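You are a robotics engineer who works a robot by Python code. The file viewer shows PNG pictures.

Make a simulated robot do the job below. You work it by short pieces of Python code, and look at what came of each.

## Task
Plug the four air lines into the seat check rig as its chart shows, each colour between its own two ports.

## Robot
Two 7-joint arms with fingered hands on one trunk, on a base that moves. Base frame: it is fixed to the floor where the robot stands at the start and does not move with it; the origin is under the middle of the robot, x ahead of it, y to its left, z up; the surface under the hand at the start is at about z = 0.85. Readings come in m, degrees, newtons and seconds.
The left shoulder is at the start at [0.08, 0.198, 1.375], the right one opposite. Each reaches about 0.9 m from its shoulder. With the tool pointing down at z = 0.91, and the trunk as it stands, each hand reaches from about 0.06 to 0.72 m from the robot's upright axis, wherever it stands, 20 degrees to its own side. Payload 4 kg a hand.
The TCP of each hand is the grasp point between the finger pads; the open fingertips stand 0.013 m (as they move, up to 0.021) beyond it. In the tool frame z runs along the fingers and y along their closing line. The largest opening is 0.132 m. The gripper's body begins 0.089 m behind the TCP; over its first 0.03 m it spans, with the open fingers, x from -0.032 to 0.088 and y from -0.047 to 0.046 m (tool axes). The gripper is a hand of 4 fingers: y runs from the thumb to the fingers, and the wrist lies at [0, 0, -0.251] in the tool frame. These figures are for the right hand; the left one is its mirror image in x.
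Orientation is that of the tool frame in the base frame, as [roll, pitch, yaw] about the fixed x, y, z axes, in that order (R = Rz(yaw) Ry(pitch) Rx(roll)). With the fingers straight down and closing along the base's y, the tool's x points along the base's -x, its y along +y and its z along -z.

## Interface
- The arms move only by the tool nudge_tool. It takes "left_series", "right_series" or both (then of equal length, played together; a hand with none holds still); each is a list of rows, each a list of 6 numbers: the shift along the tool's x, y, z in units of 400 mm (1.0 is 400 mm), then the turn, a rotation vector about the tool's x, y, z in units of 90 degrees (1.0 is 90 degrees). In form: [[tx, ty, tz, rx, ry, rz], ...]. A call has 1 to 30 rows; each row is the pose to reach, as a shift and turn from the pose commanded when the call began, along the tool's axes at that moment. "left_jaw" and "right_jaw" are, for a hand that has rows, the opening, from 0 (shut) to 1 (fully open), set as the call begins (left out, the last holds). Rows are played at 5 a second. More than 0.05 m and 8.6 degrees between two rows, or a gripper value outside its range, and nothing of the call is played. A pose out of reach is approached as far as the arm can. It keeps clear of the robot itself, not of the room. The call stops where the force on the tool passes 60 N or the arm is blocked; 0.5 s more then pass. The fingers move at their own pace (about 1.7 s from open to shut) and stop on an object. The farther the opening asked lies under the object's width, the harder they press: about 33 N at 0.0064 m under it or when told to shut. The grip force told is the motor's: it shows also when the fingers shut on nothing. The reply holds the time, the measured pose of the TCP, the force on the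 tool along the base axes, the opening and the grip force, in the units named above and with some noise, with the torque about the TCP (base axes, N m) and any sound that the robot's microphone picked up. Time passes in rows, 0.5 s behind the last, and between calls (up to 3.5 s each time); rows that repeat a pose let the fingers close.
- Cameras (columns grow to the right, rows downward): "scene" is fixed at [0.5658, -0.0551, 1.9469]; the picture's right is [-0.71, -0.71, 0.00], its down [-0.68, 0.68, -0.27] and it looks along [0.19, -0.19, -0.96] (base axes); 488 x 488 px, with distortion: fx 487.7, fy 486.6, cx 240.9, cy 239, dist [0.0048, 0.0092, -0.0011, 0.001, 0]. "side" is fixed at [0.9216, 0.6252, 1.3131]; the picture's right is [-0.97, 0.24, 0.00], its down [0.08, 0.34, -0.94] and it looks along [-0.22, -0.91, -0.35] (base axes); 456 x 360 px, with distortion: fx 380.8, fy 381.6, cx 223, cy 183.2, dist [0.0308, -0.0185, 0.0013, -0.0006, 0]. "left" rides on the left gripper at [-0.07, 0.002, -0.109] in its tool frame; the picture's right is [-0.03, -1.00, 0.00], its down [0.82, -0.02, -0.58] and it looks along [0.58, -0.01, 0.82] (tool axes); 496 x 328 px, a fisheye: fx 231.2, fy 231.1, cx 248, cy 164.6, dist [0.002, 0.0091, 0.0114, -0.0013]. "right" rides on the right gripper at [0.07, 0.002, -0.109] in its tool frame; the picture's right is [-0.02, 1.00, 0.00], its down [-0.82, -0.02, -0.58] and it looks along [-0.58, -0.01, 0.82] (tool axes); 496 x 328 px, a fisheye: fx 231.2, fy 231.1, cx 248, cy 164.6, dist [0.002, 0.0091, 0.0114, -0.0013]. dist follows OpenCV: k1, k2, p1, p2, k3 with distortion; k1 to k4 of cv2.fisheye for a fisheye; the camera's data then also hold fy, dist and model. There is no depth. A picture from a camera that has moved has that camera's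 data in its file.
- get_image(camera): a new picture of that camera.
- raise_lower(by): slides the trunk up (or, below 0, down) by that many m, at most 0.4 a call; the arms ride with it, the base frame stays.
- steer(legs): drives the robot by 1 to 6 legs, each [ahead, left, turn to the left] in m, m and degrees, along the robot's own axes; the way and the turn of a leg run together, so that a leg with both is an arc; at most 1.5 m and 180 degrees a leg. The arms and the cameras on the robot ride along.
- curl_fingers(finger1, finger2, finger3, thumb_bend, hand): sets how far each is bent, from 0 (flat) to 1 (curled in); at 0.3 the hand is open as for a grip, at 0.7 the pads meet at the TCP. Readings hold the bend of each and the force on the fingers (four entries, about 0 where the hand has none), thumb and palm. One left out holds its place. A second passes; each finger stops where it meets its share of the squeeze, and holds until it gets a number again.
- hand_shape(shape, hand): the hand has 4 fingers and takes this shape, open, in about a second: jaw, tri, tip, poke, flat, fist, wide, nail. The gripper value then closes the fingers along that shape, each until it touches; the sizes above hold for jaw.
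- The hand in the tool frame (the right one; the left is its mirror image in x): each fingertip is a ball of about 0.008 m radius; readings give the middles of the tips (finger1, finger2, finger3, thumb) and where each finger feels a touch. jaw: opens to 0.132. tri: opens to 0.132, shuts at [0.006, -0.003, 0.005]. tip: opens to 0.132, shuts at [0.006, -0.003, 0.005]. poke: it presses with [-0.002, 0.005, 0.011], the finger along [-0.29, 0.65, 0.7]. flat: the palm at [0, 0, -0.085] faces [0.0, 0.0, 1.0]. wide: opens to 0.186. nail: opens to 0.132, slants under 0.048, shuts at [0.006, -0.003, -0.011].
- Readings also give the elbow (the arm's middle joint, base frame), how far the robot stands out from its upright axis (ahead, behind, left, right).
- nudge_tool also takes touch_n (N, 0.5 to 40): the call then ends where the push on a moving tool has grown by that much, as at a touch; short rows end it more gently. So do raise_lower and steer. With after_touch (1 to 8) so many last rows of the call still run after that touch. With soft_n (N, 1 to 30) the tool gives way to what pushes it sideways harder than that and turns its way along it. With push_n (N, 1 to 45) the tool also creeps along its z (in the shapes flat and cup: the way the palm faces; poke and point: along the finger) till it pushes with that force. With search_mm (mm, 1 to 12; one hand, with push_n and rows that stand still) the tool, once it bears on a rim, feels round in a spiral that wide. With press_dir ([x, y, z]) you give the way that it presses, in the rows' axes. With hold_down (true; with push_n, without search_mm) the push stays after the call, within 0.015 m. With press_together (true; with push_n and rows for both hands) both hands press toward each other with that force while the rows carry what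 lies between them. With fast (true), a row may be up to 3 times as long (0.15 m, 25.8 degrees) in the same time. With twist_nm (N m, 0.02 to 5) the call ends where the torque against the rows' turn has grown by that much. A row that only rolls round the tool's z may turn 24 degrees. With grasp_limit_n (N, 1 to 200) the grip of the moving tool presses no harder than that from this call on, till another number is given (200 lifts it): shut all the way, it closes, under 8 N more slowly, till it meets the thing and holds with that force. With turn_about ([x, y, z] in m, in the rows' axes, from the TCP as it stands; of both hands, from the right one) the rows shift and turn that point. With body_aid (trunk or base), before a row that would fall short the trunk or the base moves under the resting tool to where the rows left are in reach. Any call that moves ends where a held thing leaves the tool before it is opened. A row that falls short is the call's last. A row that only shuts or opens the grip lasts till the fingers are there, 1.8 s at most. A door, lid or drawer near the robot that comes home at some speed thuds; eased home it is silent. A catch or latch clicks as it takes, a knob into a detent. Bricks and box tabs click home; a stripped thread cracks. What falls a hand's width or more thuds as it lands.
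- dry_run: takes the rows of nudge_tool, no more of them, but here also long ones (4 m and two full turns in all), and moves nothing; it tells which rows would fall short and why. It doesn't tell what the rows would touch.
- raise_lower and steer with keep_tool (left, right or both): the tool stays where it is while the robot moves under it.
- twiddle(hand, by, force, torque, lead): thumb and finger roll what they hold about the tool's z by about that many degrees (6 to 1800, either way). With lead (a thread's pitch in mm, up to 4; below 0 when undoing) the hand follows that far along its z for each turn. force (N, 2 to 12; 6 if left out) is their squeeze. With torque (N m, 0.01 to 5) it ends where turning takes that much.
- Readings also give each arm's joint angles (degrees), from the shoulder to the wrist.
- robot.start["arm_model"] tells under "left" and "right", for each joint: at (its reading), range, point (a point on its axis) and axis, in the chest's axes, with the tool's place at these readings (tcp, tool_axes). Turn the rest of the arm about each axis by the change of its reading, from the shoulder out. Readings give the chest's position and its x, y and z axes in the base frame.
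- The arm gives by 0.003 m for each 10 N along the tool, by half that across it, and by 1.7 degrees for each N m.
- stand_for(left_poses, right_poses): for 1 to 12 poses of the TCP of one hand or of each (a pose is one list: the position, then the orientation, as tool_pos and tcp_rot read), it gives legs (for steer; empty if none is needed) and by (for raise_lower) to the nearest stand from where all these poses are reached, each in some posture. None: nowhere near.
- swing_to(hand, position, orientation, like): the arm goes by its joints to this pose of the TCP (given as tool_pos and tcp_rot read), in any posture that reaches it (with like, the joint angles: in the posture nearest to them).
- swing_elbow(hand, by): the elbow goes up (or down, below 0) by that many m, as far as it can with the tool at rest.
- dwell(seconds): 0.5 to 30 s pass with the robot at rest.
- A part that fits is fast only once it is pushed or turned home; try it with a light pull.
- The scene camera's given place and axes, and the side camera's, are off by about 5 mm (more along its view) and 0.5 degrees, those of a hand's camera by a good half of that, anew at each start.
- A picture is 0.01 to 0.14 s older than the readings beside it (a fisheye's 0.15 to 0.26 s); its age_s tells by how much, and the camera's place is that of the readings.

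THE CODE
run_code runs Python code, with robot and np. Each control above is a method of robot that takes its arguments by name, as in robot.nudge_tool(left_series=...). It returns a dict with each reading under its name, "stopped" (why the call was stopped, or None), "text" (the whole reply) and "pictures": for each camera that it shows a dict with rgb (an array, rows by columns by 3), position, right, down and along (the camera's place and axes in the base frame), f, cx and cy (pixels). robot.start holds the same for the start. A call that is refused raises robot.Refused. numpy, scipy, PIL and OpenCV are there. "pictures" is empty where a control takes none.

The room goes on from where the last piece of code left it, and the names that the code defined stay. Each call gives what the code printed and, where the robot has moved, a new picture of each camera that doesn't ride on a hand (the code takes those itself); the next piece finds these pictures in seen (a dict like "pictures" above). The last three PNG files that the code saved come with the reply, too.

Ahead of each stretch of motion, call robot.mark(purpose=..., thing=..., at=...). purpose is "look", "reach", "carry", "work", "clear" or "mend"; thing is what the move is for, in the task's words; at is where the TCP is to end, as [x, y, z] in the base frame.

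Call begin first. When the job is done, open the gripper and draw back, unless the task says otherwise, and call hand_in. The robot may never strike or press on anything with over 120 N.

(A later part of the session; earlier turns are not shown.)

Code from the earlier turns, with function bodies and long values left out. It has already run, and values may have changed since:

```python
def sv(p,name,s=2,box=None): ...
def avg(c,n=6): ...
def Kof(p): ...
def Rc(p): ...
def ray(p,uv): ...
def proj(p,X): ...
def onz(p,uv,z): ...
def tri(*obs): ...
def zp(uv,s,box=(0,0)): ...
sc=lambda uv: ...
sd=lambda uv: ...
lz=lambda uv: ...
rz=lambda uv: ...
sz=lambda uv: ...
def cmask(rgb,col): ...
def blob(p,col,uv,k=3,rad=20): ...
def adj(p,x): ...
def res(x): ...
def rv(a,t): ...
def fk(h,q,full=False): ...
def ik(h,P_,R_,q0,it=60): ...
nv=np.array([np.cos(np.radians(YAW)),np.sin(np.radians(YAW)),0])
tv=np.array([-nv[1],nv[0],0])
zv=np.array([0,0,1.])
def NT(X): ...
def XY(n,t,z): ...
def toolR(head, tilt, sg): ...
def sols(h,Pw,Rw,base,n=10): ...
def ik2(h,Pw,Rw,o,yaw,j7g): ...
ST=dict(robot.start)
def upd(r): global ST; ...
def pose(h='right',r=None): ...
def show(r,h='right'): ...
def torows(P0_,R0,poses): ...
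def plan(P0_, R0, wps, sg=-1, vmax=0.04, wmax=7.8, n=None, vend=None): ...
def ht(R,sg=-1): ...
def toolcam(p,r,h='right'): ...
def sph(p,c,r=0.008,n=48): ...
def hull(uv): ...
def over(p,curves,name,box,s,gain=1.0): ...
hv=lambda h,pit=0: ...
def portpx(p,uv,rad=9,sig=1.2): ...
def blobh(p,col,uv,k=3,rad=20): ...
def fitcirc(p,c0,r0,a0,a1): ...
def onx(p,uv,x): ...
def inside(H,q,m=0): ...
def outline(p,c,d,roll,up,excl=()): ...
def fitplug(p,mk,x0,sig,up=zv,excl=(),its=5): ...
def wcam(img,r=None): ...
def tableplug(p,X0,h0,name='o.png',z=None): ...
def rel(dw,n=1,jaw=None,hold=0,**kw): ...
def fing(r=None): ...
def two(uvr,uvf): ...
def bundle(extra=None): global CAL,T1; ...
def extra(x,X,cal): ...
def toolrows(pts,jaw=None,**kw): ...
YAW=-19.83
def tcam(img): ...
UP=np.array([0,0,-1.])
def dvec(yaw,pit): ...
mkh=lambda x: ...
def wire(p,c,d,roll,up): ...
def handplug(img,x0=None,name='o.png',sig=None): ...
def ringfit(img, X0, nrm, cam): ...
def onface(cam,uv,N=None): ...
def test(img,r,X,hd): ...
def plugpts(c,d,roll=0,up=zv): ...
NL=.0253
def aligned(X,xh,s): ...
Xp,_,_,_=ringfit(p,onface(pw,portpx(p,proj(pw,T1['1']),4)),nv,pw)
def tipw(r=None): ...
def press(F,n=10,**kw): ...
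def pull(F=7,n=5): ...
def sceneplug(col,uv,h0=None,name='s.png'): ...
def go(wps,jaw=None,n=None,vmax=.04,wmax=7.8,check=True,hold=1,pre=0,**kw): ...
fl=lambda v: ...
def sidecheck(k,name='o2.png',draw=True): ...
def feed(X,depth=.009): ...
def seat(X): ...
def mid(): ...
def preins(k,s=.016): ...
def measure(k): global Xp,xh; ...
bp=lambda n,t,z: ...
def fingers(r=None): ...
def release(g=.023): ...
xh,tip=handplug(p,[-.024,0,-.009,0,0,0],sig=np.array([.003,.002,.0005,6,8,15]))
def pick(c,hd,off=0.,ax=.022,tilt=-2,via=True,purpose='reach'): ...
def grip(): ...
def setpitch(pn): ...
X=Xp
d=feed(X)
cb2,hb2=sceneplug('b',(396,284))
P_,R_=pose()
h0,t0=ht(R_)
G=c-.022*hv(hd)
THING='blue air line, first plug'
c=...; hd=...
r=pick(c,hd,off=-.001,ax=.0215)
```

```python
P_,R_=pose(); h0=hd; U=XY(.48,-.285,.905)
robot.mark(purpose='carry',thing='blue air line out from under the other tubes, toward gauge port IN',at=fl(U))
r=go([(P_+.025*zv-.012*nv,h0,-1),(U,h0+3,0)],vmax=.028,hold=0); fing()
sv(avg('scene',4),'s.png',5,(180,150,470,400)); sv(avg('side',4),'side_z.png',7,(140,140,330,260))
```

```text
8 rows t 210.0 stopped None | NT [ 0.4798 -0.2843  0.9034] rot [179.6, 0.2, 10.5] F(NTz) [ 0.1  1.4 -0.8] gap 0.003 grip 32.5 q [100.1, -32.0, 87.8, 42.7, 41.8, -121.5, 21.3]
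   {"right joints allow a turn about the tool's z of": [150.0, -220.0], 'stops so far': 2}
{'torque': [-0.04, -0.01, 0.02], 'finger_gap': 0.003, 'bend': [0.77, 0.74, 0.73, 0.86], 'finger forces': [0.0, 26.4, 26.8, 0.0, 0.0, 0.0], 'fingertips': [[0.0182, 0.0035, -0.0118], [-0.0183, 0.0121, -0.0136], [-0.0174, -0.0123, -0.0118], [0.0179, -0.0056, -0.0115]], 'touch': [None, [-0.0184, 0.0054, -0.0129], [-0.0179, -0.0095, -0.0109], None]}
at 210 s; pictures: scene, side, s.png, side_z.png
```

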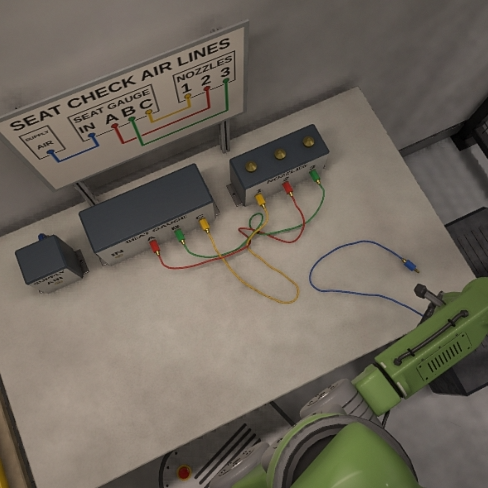

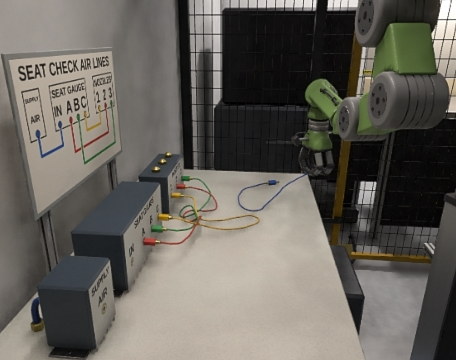

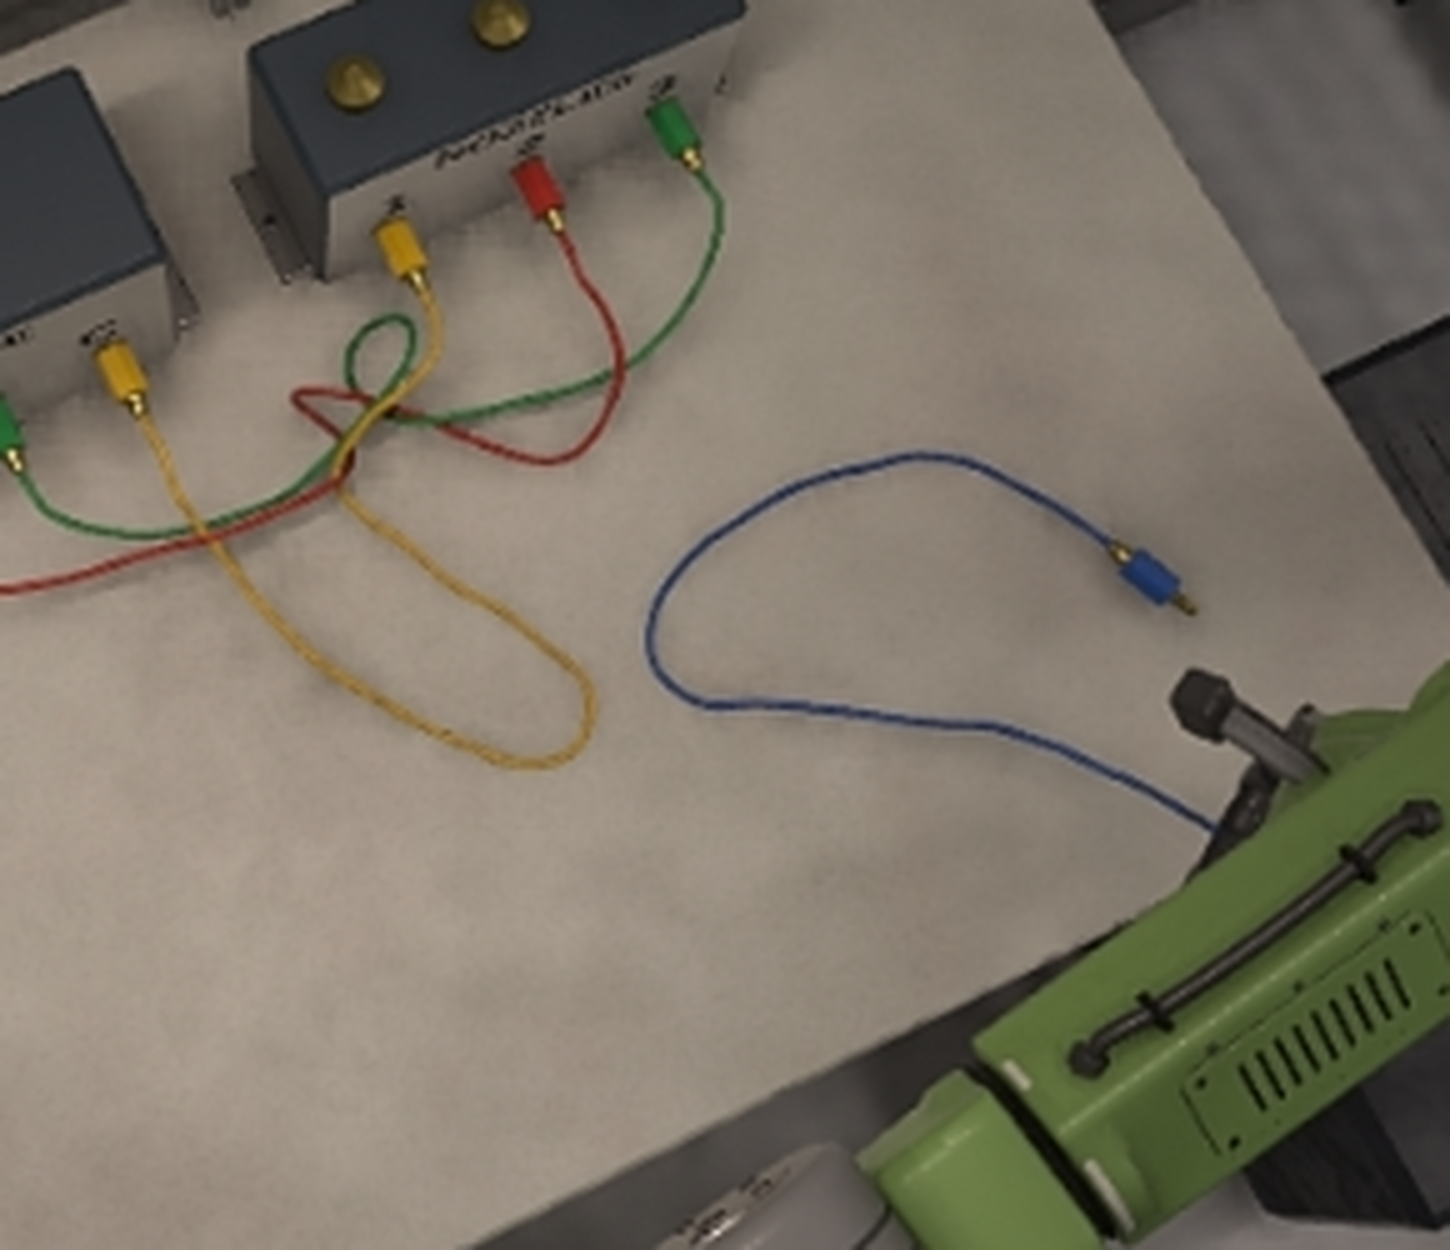

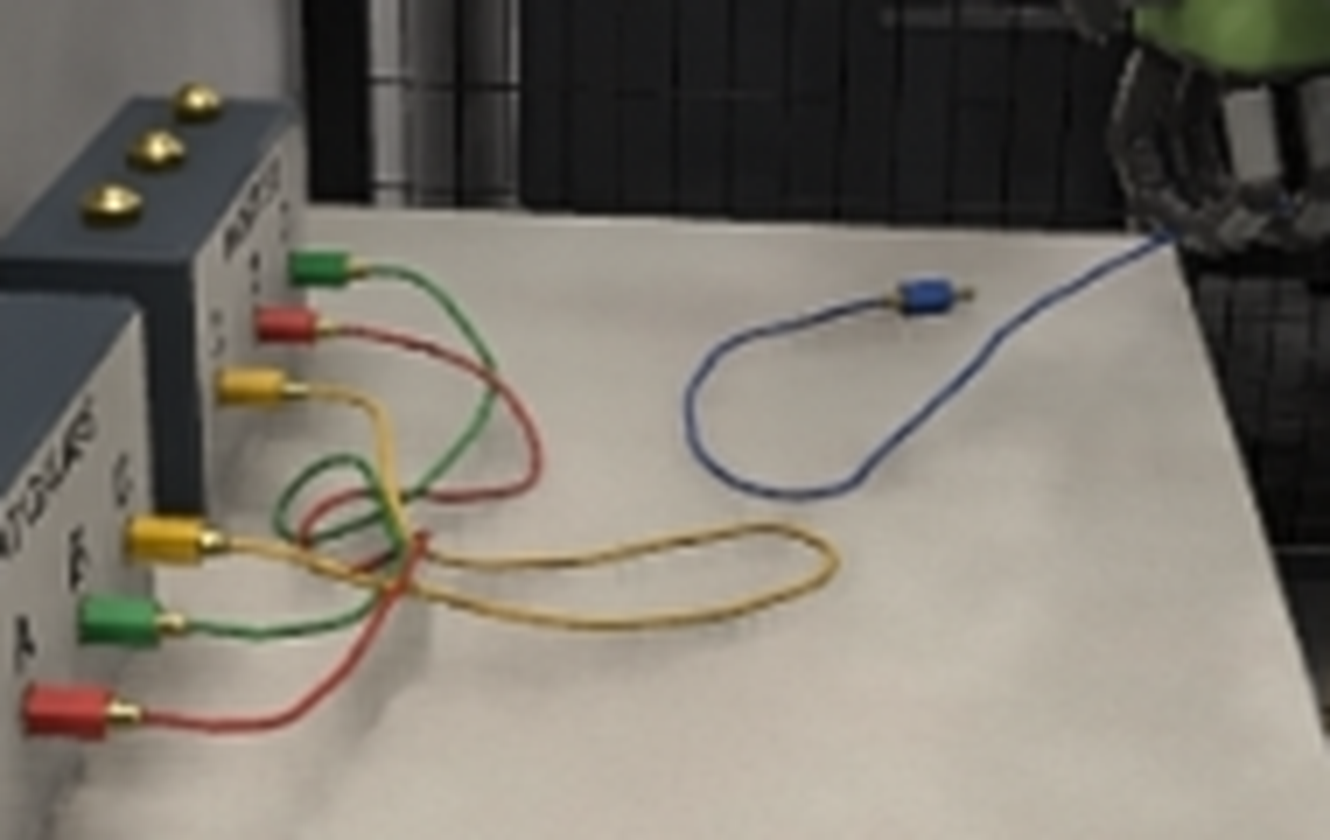

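```python
P_,R_=pose(); E=preins('IN',.018)+.001*zv
robot.mark(purpose='carry',thing='blue air line to gauge port IN',at=fl(E))
r=go([(XY(.64,-.19,.965),-105,0),(XY(.755,.0,.985),-50,0),(XY(.77,.17,.95),-25,0),(E-.028*nv+.012*zv-.004*tv,-20.5,-1),(E,YAW,-2)],vmax=.036,wmax=8.4,hold=2); fing()
if not r['stopped']: p=measure('IN')
```

```text
28 rows t 216.2 stopped None | NT [0.8339 0.269  0.8912] rot [179.4, -2.0, 160.3] F(NTz) [ 0.4 -0.5  0. ] gap 0.0022 grip 32.3 q [-2.5, -3.9, 66.1, 35.3, 43.8, -122.9, -25.0]
   {"right joints allow a turn about the tool's z of": [200.0, -160.0], 'stops so far': 2}
{'torque': [-0.01, 0.01, -0.03], 'finger_gap': 0.0022, 'bend': [0.78, 0.75, 0.72, 0.86], 'finger forces': [0.0, 27.5, 27.7, 0.0, 0.0, 0.0], 'fingertips': [[0.0178, 0.0031, -0.0124], [-0.0175, 0.01, -0.0148], [-0.0181, -0.0129, -0.0118], [0.0182, -0.0045, -0.0118]], 'touch': [None, [-0.0195, 0.005, -0.0146], [-0.0189, -0.0089, -0.0122], None]}
in hand [-0.0235 -0.0015 -0.0116  1.4419  4.2922 38.0069] 59 0.31 touch mid [-0.0192 -0.0019 -0.0134]
port IN [0.8985 0.2661 0.897 ] by ring size [0.897  0.2661 0.8982] R 0.00908 44 0.15 tip [0.8831 0.2681 0.903 ]
at 216 s; pictures: scene, side, o.png, right.png, o2.png
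```

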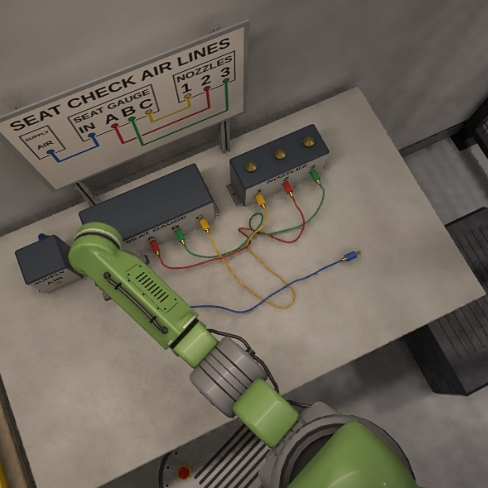

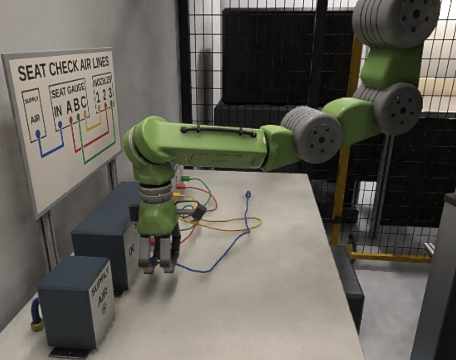

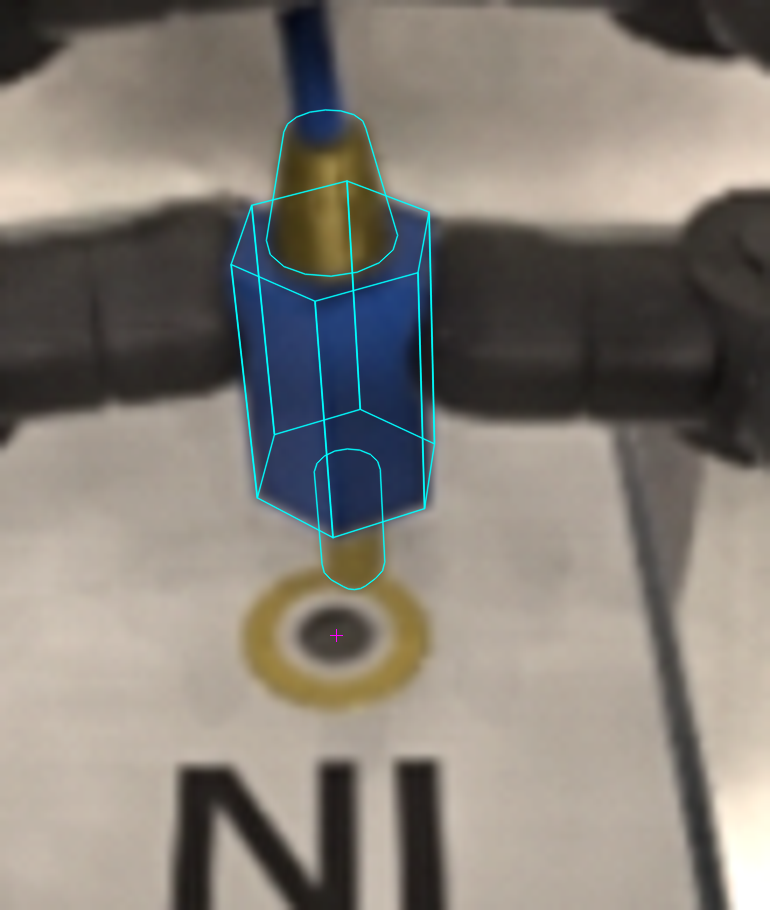

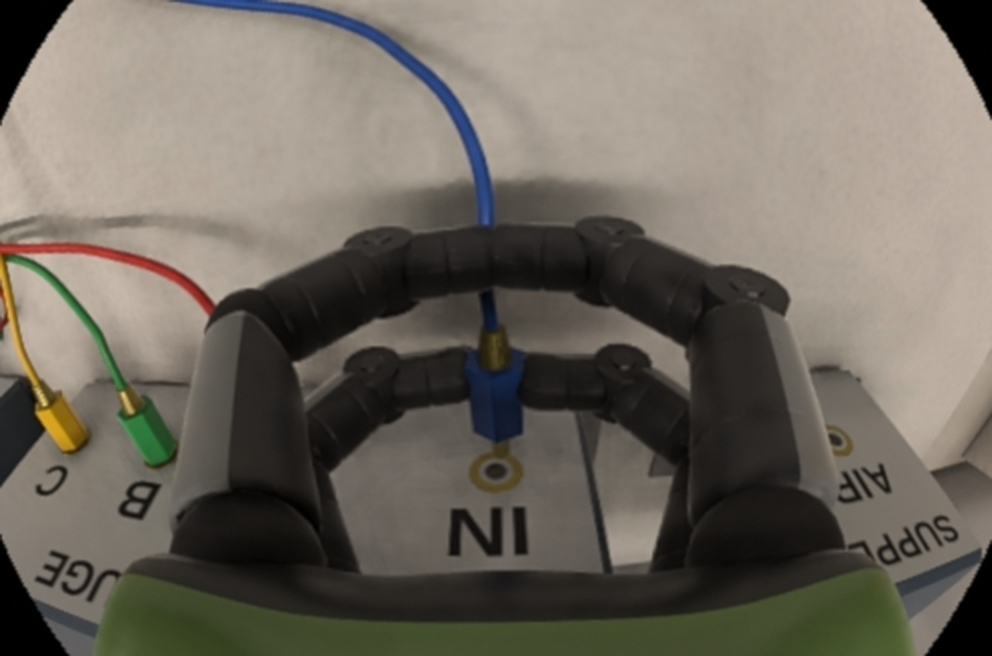

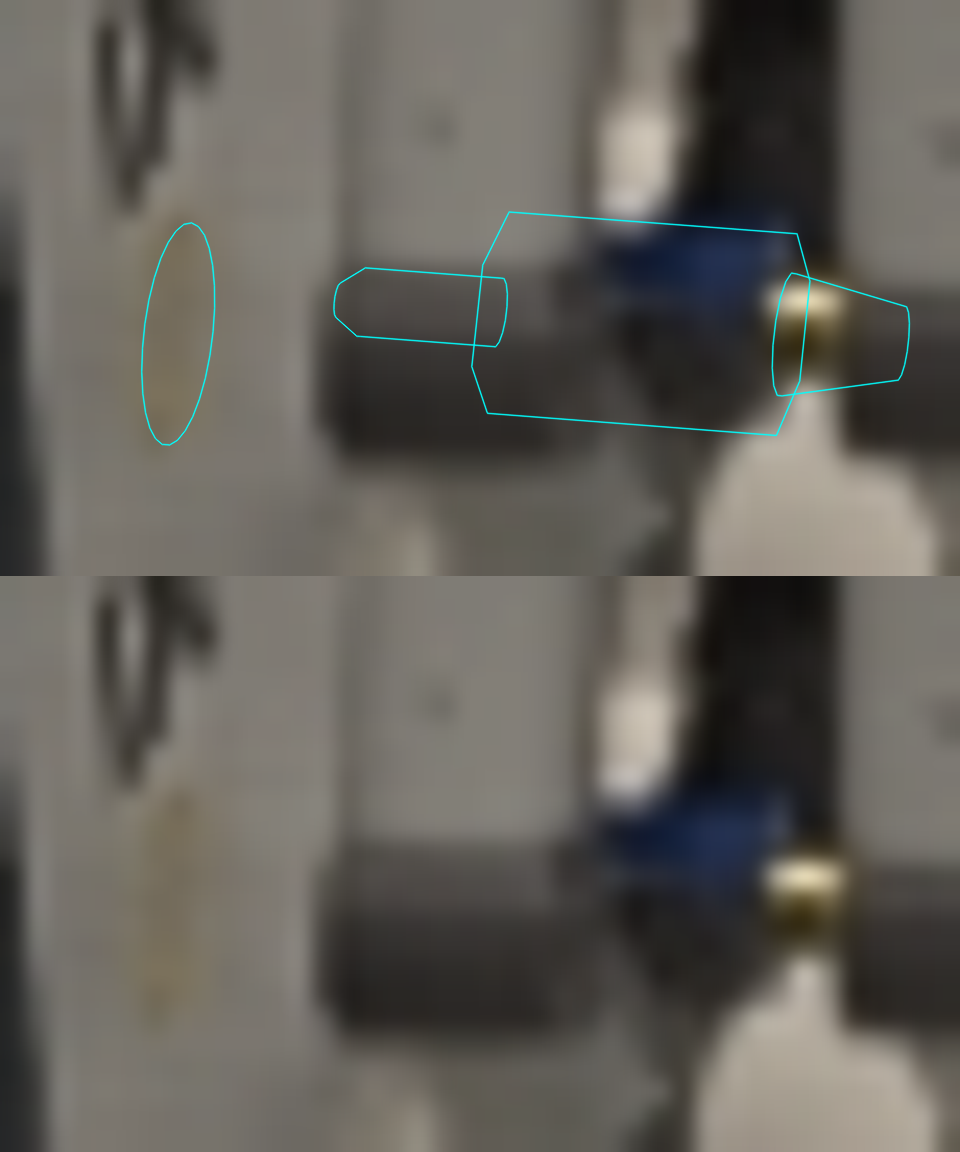

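```python
THING='blue air line into gauge port IN'
setpitch(2.)
X=Xp
d=feed(X)
if d>.0025: ok=seat(X)
else: p=avg('right',3); over(p,[],'o2.png',(195,145,315,285),7,2.)
c,hd=sceneplug('b',(350,256),h0=-115,name='s1.png'); hd=hd-360 if hd>0 else hd; sv(avg('scene',4),'s.png',5,(120,150,430,400))
```

```text
t 218.6 stopped stopped in row 9 (right hand): the force on the tool changed by as much as was asked; the commanded pose now lies on the row's line, as far along as the tool got | NT [0.8478 0.2664 0.8836] rot [-179.8, -2.1, 158.7] F(NTz) [-1.3 -0.3  0.6] gap 0.0022 grip 33.0 q [-2.1, 0.6, 62.4, 33.0, 41.9, -120.8, -25.3]
   {"right joints allow a turn about the tool's z of": [200.0, -160.0], 'stops so far': 2, 'stopped in row 9 (right hand)': "the force on the tool changed by as much as was asked; the commanded pose now lies on the row's line, as far along as the tool got"}
tip [0.897  0.2644 0.8953] depth -0.0007
scene plug [ 0.6851 -0.2133  0.857 ] head 249
at 219 s; pictures: scene, side, o2.png, s1.png, s.png
```

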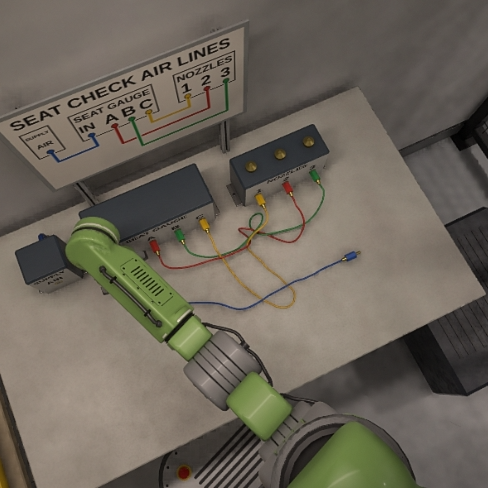

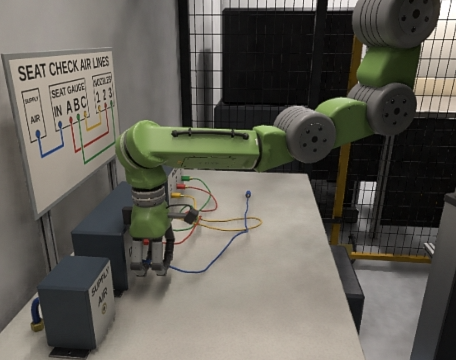

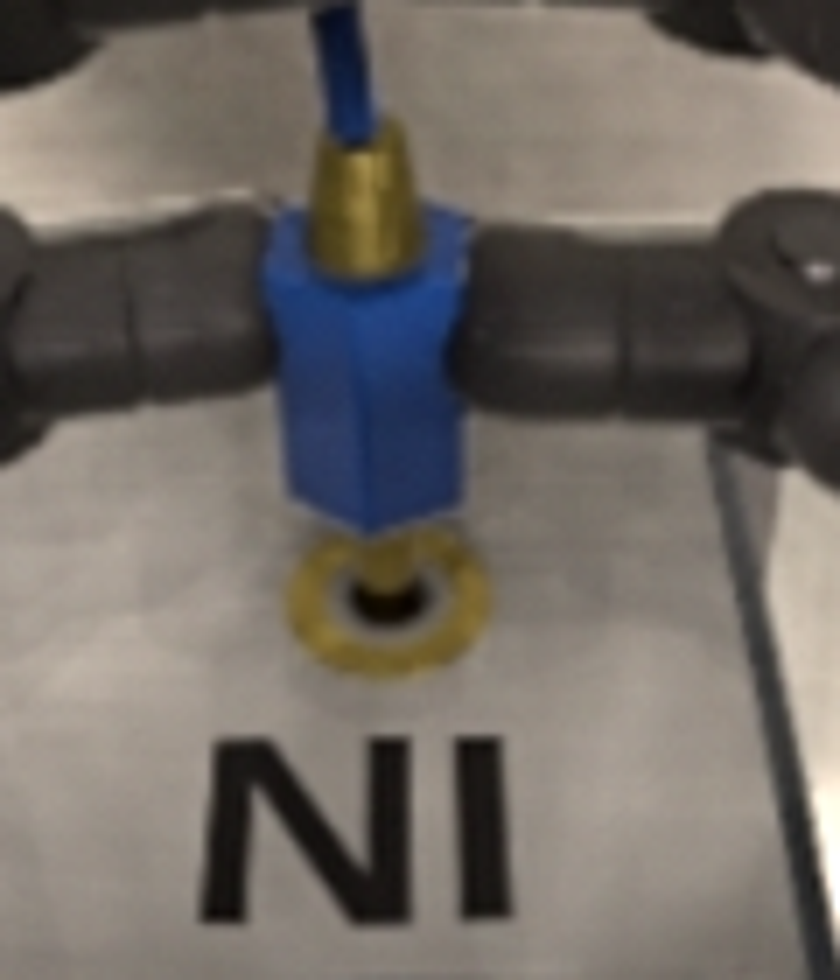

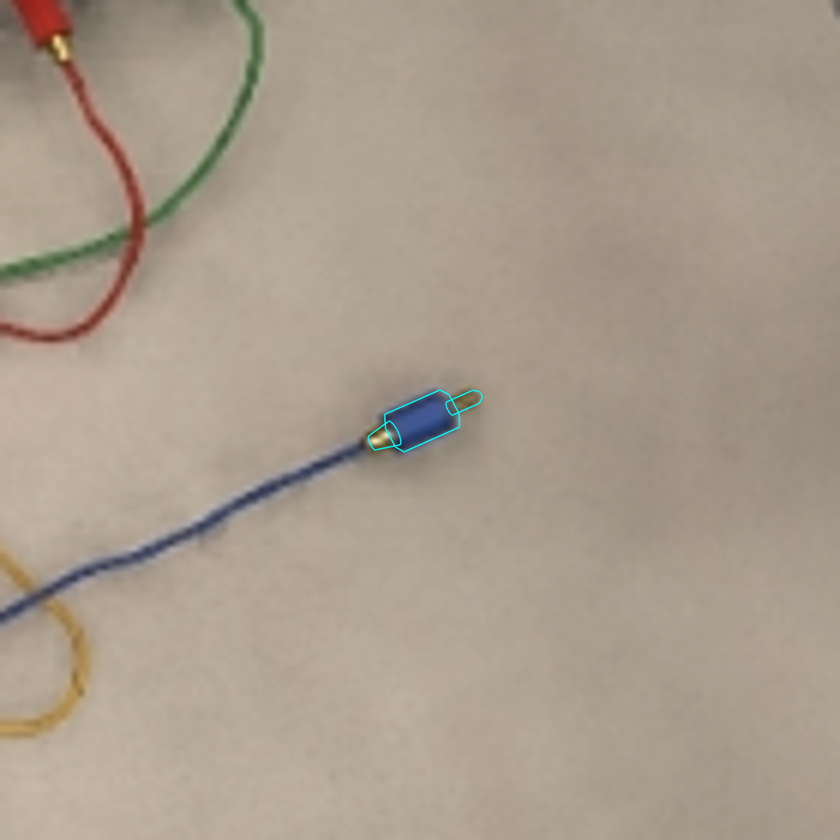

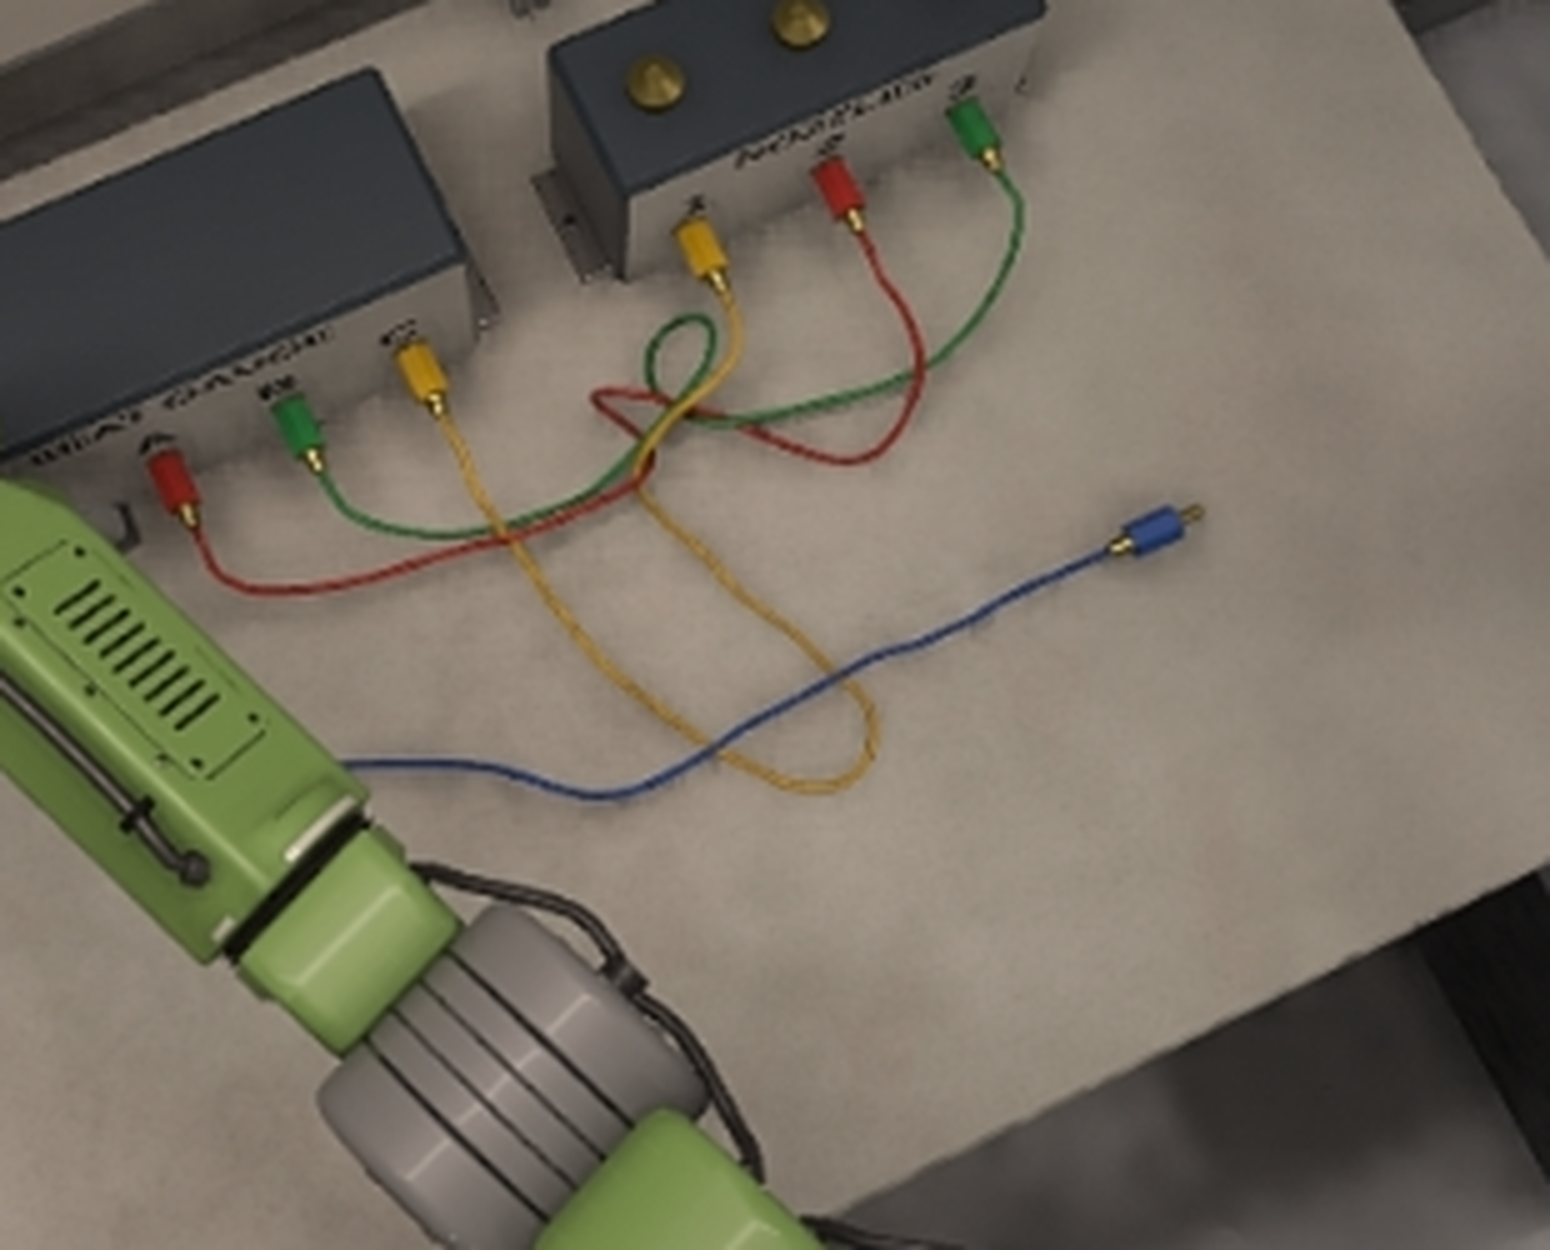

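```python
import inspect
print(pose()); print(NT(tipw()), NT(Xp))
p=avg('right',3); sv(p,'a.png',2)
```

```text
(array([ 0.8879, -0.0376,  0.8836]), array([[-0.9311,  0.3631, -0.0354],
       [ 0.363 ,  0.9317,  0.0101],
       [ 0.0366, -0.0035, -0.9993]]))
[0.7538 0.5535 0.8953] [0.8977 0.2661 0.8976]
at 219 s; pictures: a.png
```

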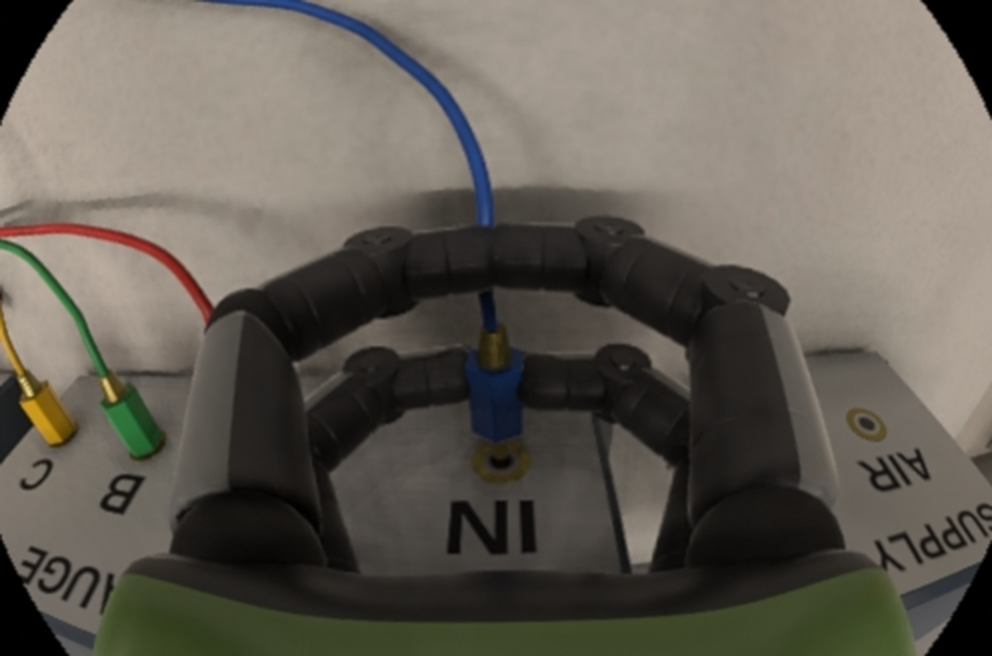

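```python
pw=wcam(p)
print(tipw(), NT(Xp), xh, ST['right_force'] if 'right_force' in ST else [k for k in ST])
over(p,[],'o2.png',(220,180,280,255),14,2.2)
over(p,wire(tcam(p),*mkh(xh),UP)+[proj(pw,Xp)],'o.png',(220,180,280,255),14,2.2)
```

```text
[0.897  0.2644 0.8953] [0.8977 0.2661 0.8976] [-0.0235 -0.0015 -0.0126  1.4419  2.     38.0069] ['stopped', 'text', 't', 'left_tool_pos', 'left_tcp_rot', 'left_ft_force', 'left_torque', 'left_finger_gap', 'left_grasp_force', 'left_shape', 'left_bend', 'left_finger forces', 'left_fingertips', 'left_joint angles', 'left_elbow', 'right_tool_pos', 'right_tcp_rot', 'right_ft_force', 'right_torque', 'right_finger_gap', 'right_grasp_force', 'right_shape', 'right_bend', 'right_finger forces', 'right_fingertips', 'right_joint angles', 'right_elbow', 'trunk travel left (down, up)', 'robot x, y, heading', 'stands out', 'chest position', 'chest axes', 'pictures', 'arm_model', "left joints allow a turn about the tool's z of", "right joints allow a turn about the tool's z of", 'stopped in row 6 (right hand)', 'left_mean force', 'right_mean force', 'right_touch', 'stopped in row 4 (right hand)', 'stopped in row 8 (right hand)', 'heard', 'stopped in row 10 (right hand)', 'stops so far', 'stopped in row 3 (right hand)', 'stopped in row 9 (right hand)', 'stopped in row 2 (right hand)']
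at 219 s; pictures: o2.png, o.png
```

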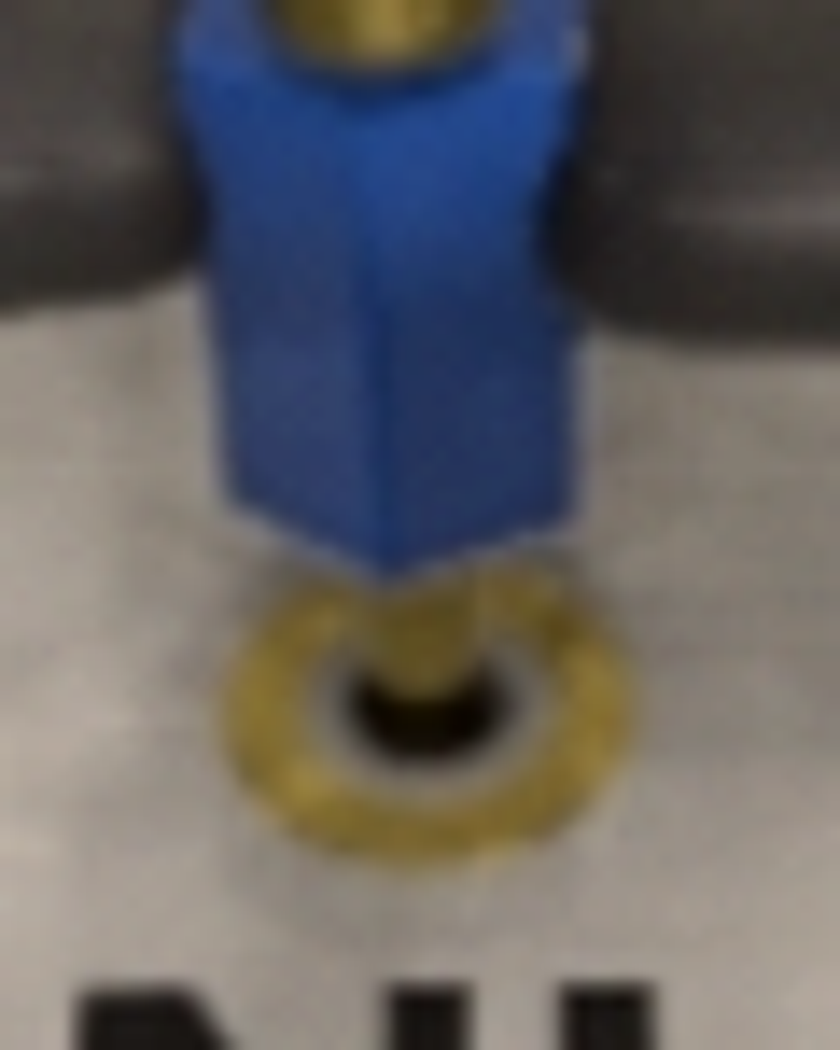

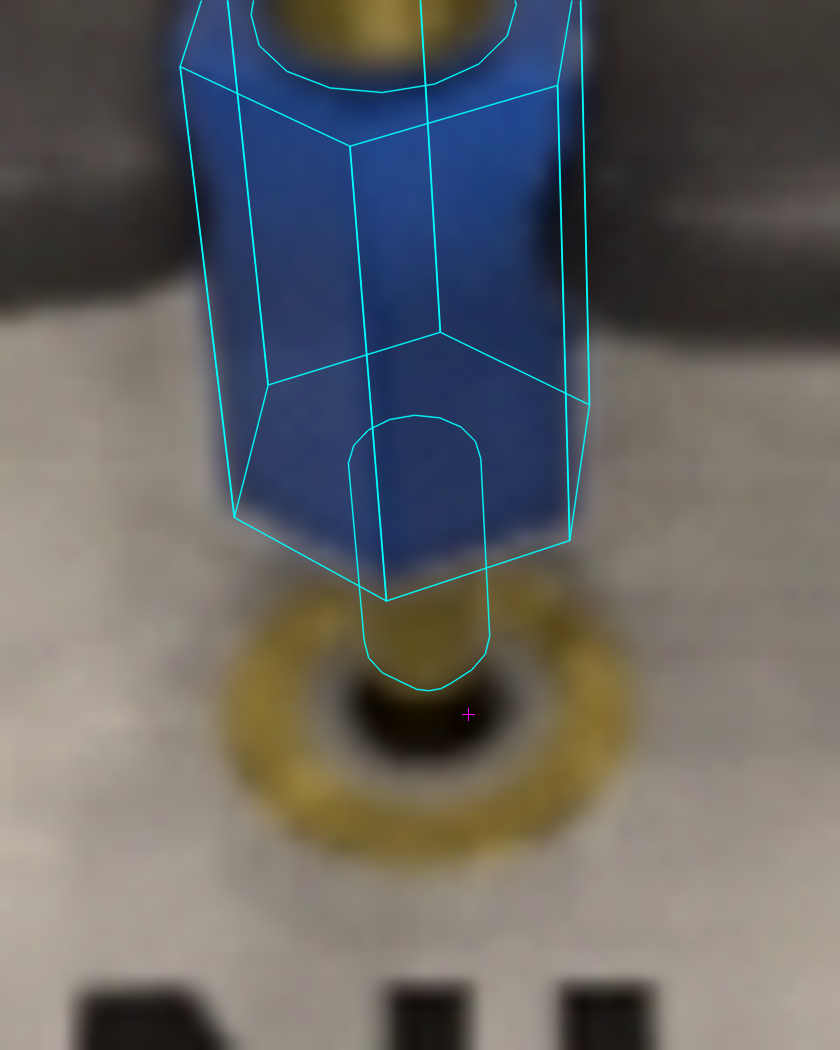

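```python
print(ST['right_ft_force'])
P_,R_=pose()
robot.mark(purpose='work',thing=THING,at=fl(P_+.0027*zv+.013*nv))
offs=[-.002*nv+.0012*zv,-.002*nv+.0027*zv,-.001*nv+.0027*zv]+[(.0015+.0025*i)*nv+.0027*zv for i in range(4)]
r=upd(robot.nudge_tool(right_series=torows(P_,R_,[(P_+o,R_) for o in offs]),touch_n=6)); show(r)
d=tipw()[0]-Xp@nv; print(tipw(),d); fing()
p=avg('right',3); over(p,[],'o2.png',(220,180,280,255),14,2.2)
```

```text
[-1.3, 0.1, 0.6]
t 220.4 stopped None | NT [0.8571 0.2682 0.8873] rot [-179.7, -2.1, 158.8] F(NTz) [-5.5  0.7  0.4] gap 0.0022 grip 33.1 q [-1.7, 3.1, 61.0, 31.6, 41.8, -120.6, -25.9]
   {"right joints allow a turn about the tool's z of": [200.0, -160.0], 'stops so far': 2}
[0.9063 0.2662 0.899 ] 0.008579205079300767
{'torque': [0.03, -0.05, 0.04], 'finger_gap': 0.0022, 'bend': [0.78, 0.75, 0.73, 0.86], 'finger forces': [0.1, 28.5, 28.0, 0.1, 0.1, 0.0], 'fingertips': [[0.0178, 0.0031, -0.0124], [-0.0175, 0.01, -0.0148], [-0.0181, -0.0129, -0.0118], [0.0182, -0.0045, -0.0118]], 'touch': [None, [-0.0187, 0.0047, -0.0141], [-0.0173, -0.0097, -0.012], None]}
at 220 s; pictures: scene, side, o2.png
```

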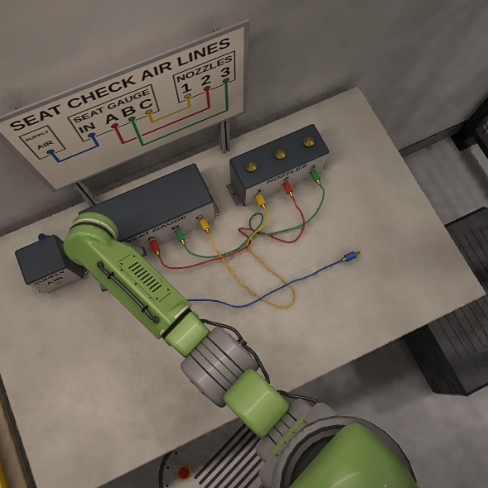

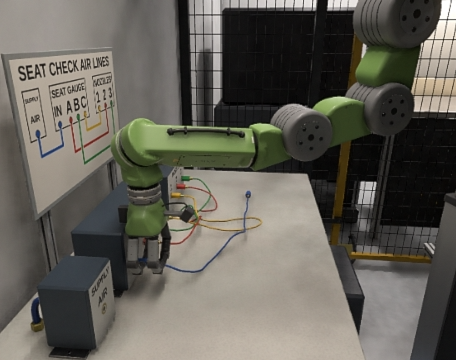

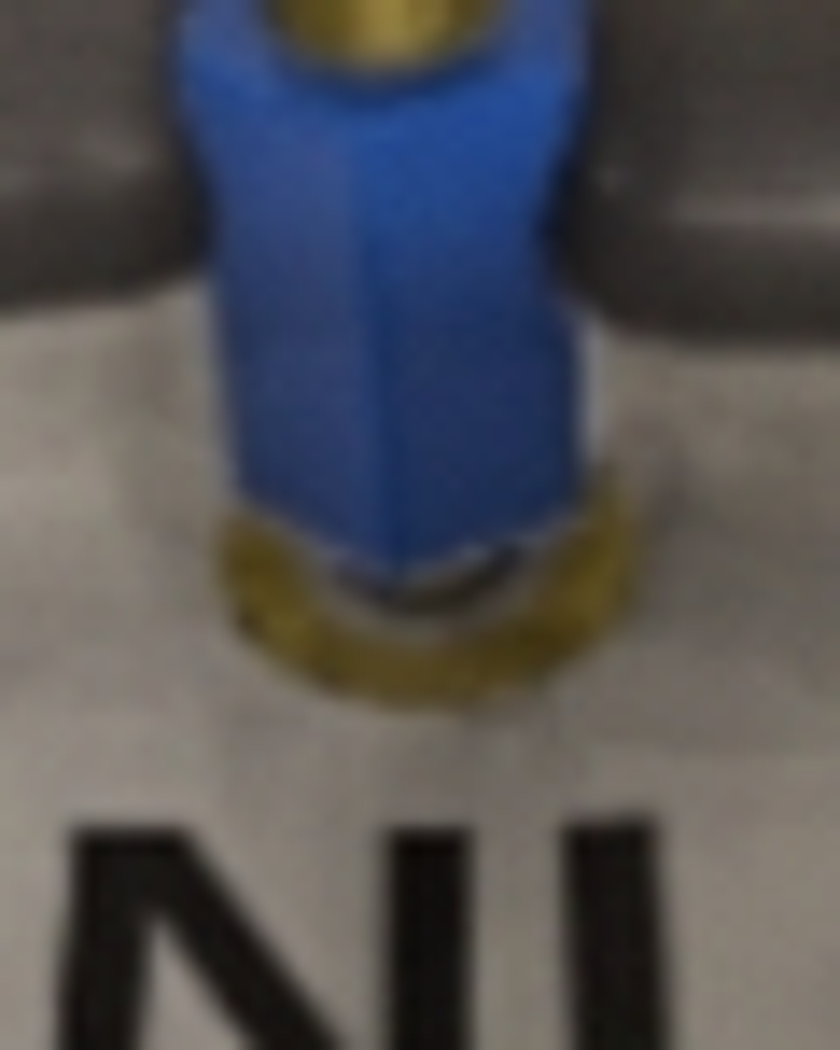

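```python
ok=seat(Xp)
```

```text
t 222.1 stopped None | NT [0.8638 0.2683 0.8859] rot [-179.5, -1.9, 158.9] F(NTz) [-21.2   1.5   1.7] gap 0.0022 grip 33.8 q [-1.3, 6.4, 58.2, 30.1, 41.0, -119.4, -27.0]
   {"right joints allow a turn about the tool's z of": [200.0, -150.0], 'heard': 'snap', 'stops so far': 2}
tip [0.913  0.2665 0.8978]
snap True depth 0.0153
{'torque': [-0.12, -0.24, -0.04], 'finger_gap': 0.0022, 'bend': [0.78, 0.75, 0.73, 0.86], 'finger forces': [0.0, 29.8, 27.8, 0.0, 0.1, 0.0], 'fingertips': [[0.0178, 0.0031, -0.0124], [-0.0175, 0.01, -0.0148], [-0.0176, -0.0131, -0.0115], [0.0182, -0.0045, -0.0118]], 'touch': [None, [-0.0186, 0.0046, -0.0145], [-0.018, -0.0084, -0.0115], None]}
t 223.4 stopped None | NT [0.8594 0.267  0.8888] rot [-179.7, -2.1, 158.8] F(NTz) [10.  -0.2 -2.5] gap 0.0023 grip 33.4 q [-1.6, 3.3, 61.3, 31.3, 42.0, -120.8, -25.9]
   {"right joints allow a turn about the tool's z of": [200.0, -160.0], 'stops so far': 2}
tip [0.9086 0.2651 0.9005]
depth after pull 0.0109
at 223 s; pictures: scene, side, o2.png
```

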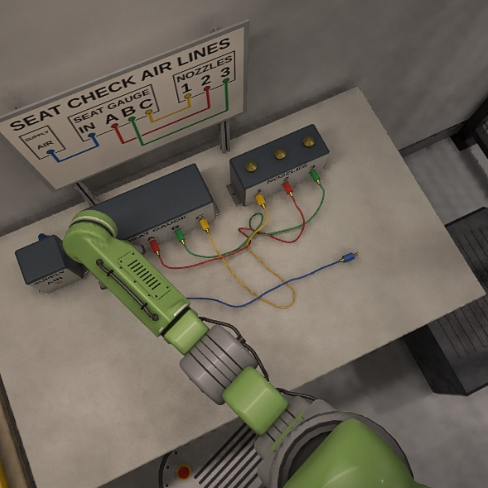

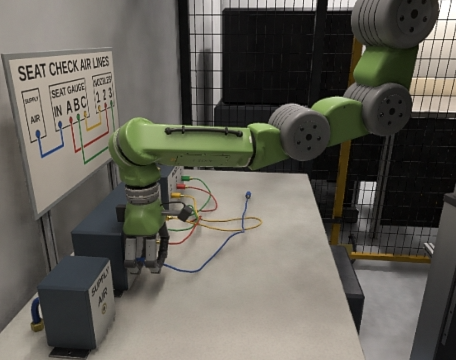

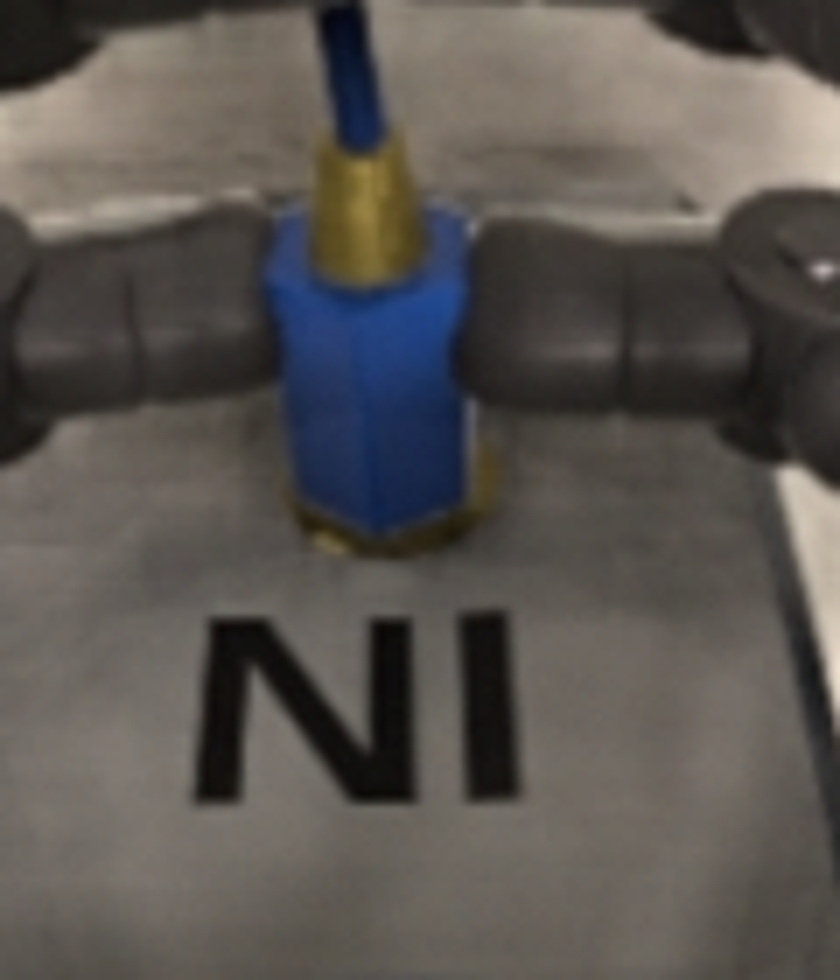

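```python
print(NT(c),hd)
res=sceneplug('b',(348,257),h0=-115); print(res)
ps=avg('scene',4); sv(ps,'a.png',4,(130,170,390,330))
```

```text
[ 0.6851 -0.2133  0.857 ] -111
scene plug [ 0.6847 -0.2075  0.857 ] head 249
(array([ 0.5734, -0.4279,  0.857 ]), 249)
at 223 s; pictures: s.png, a.png
```

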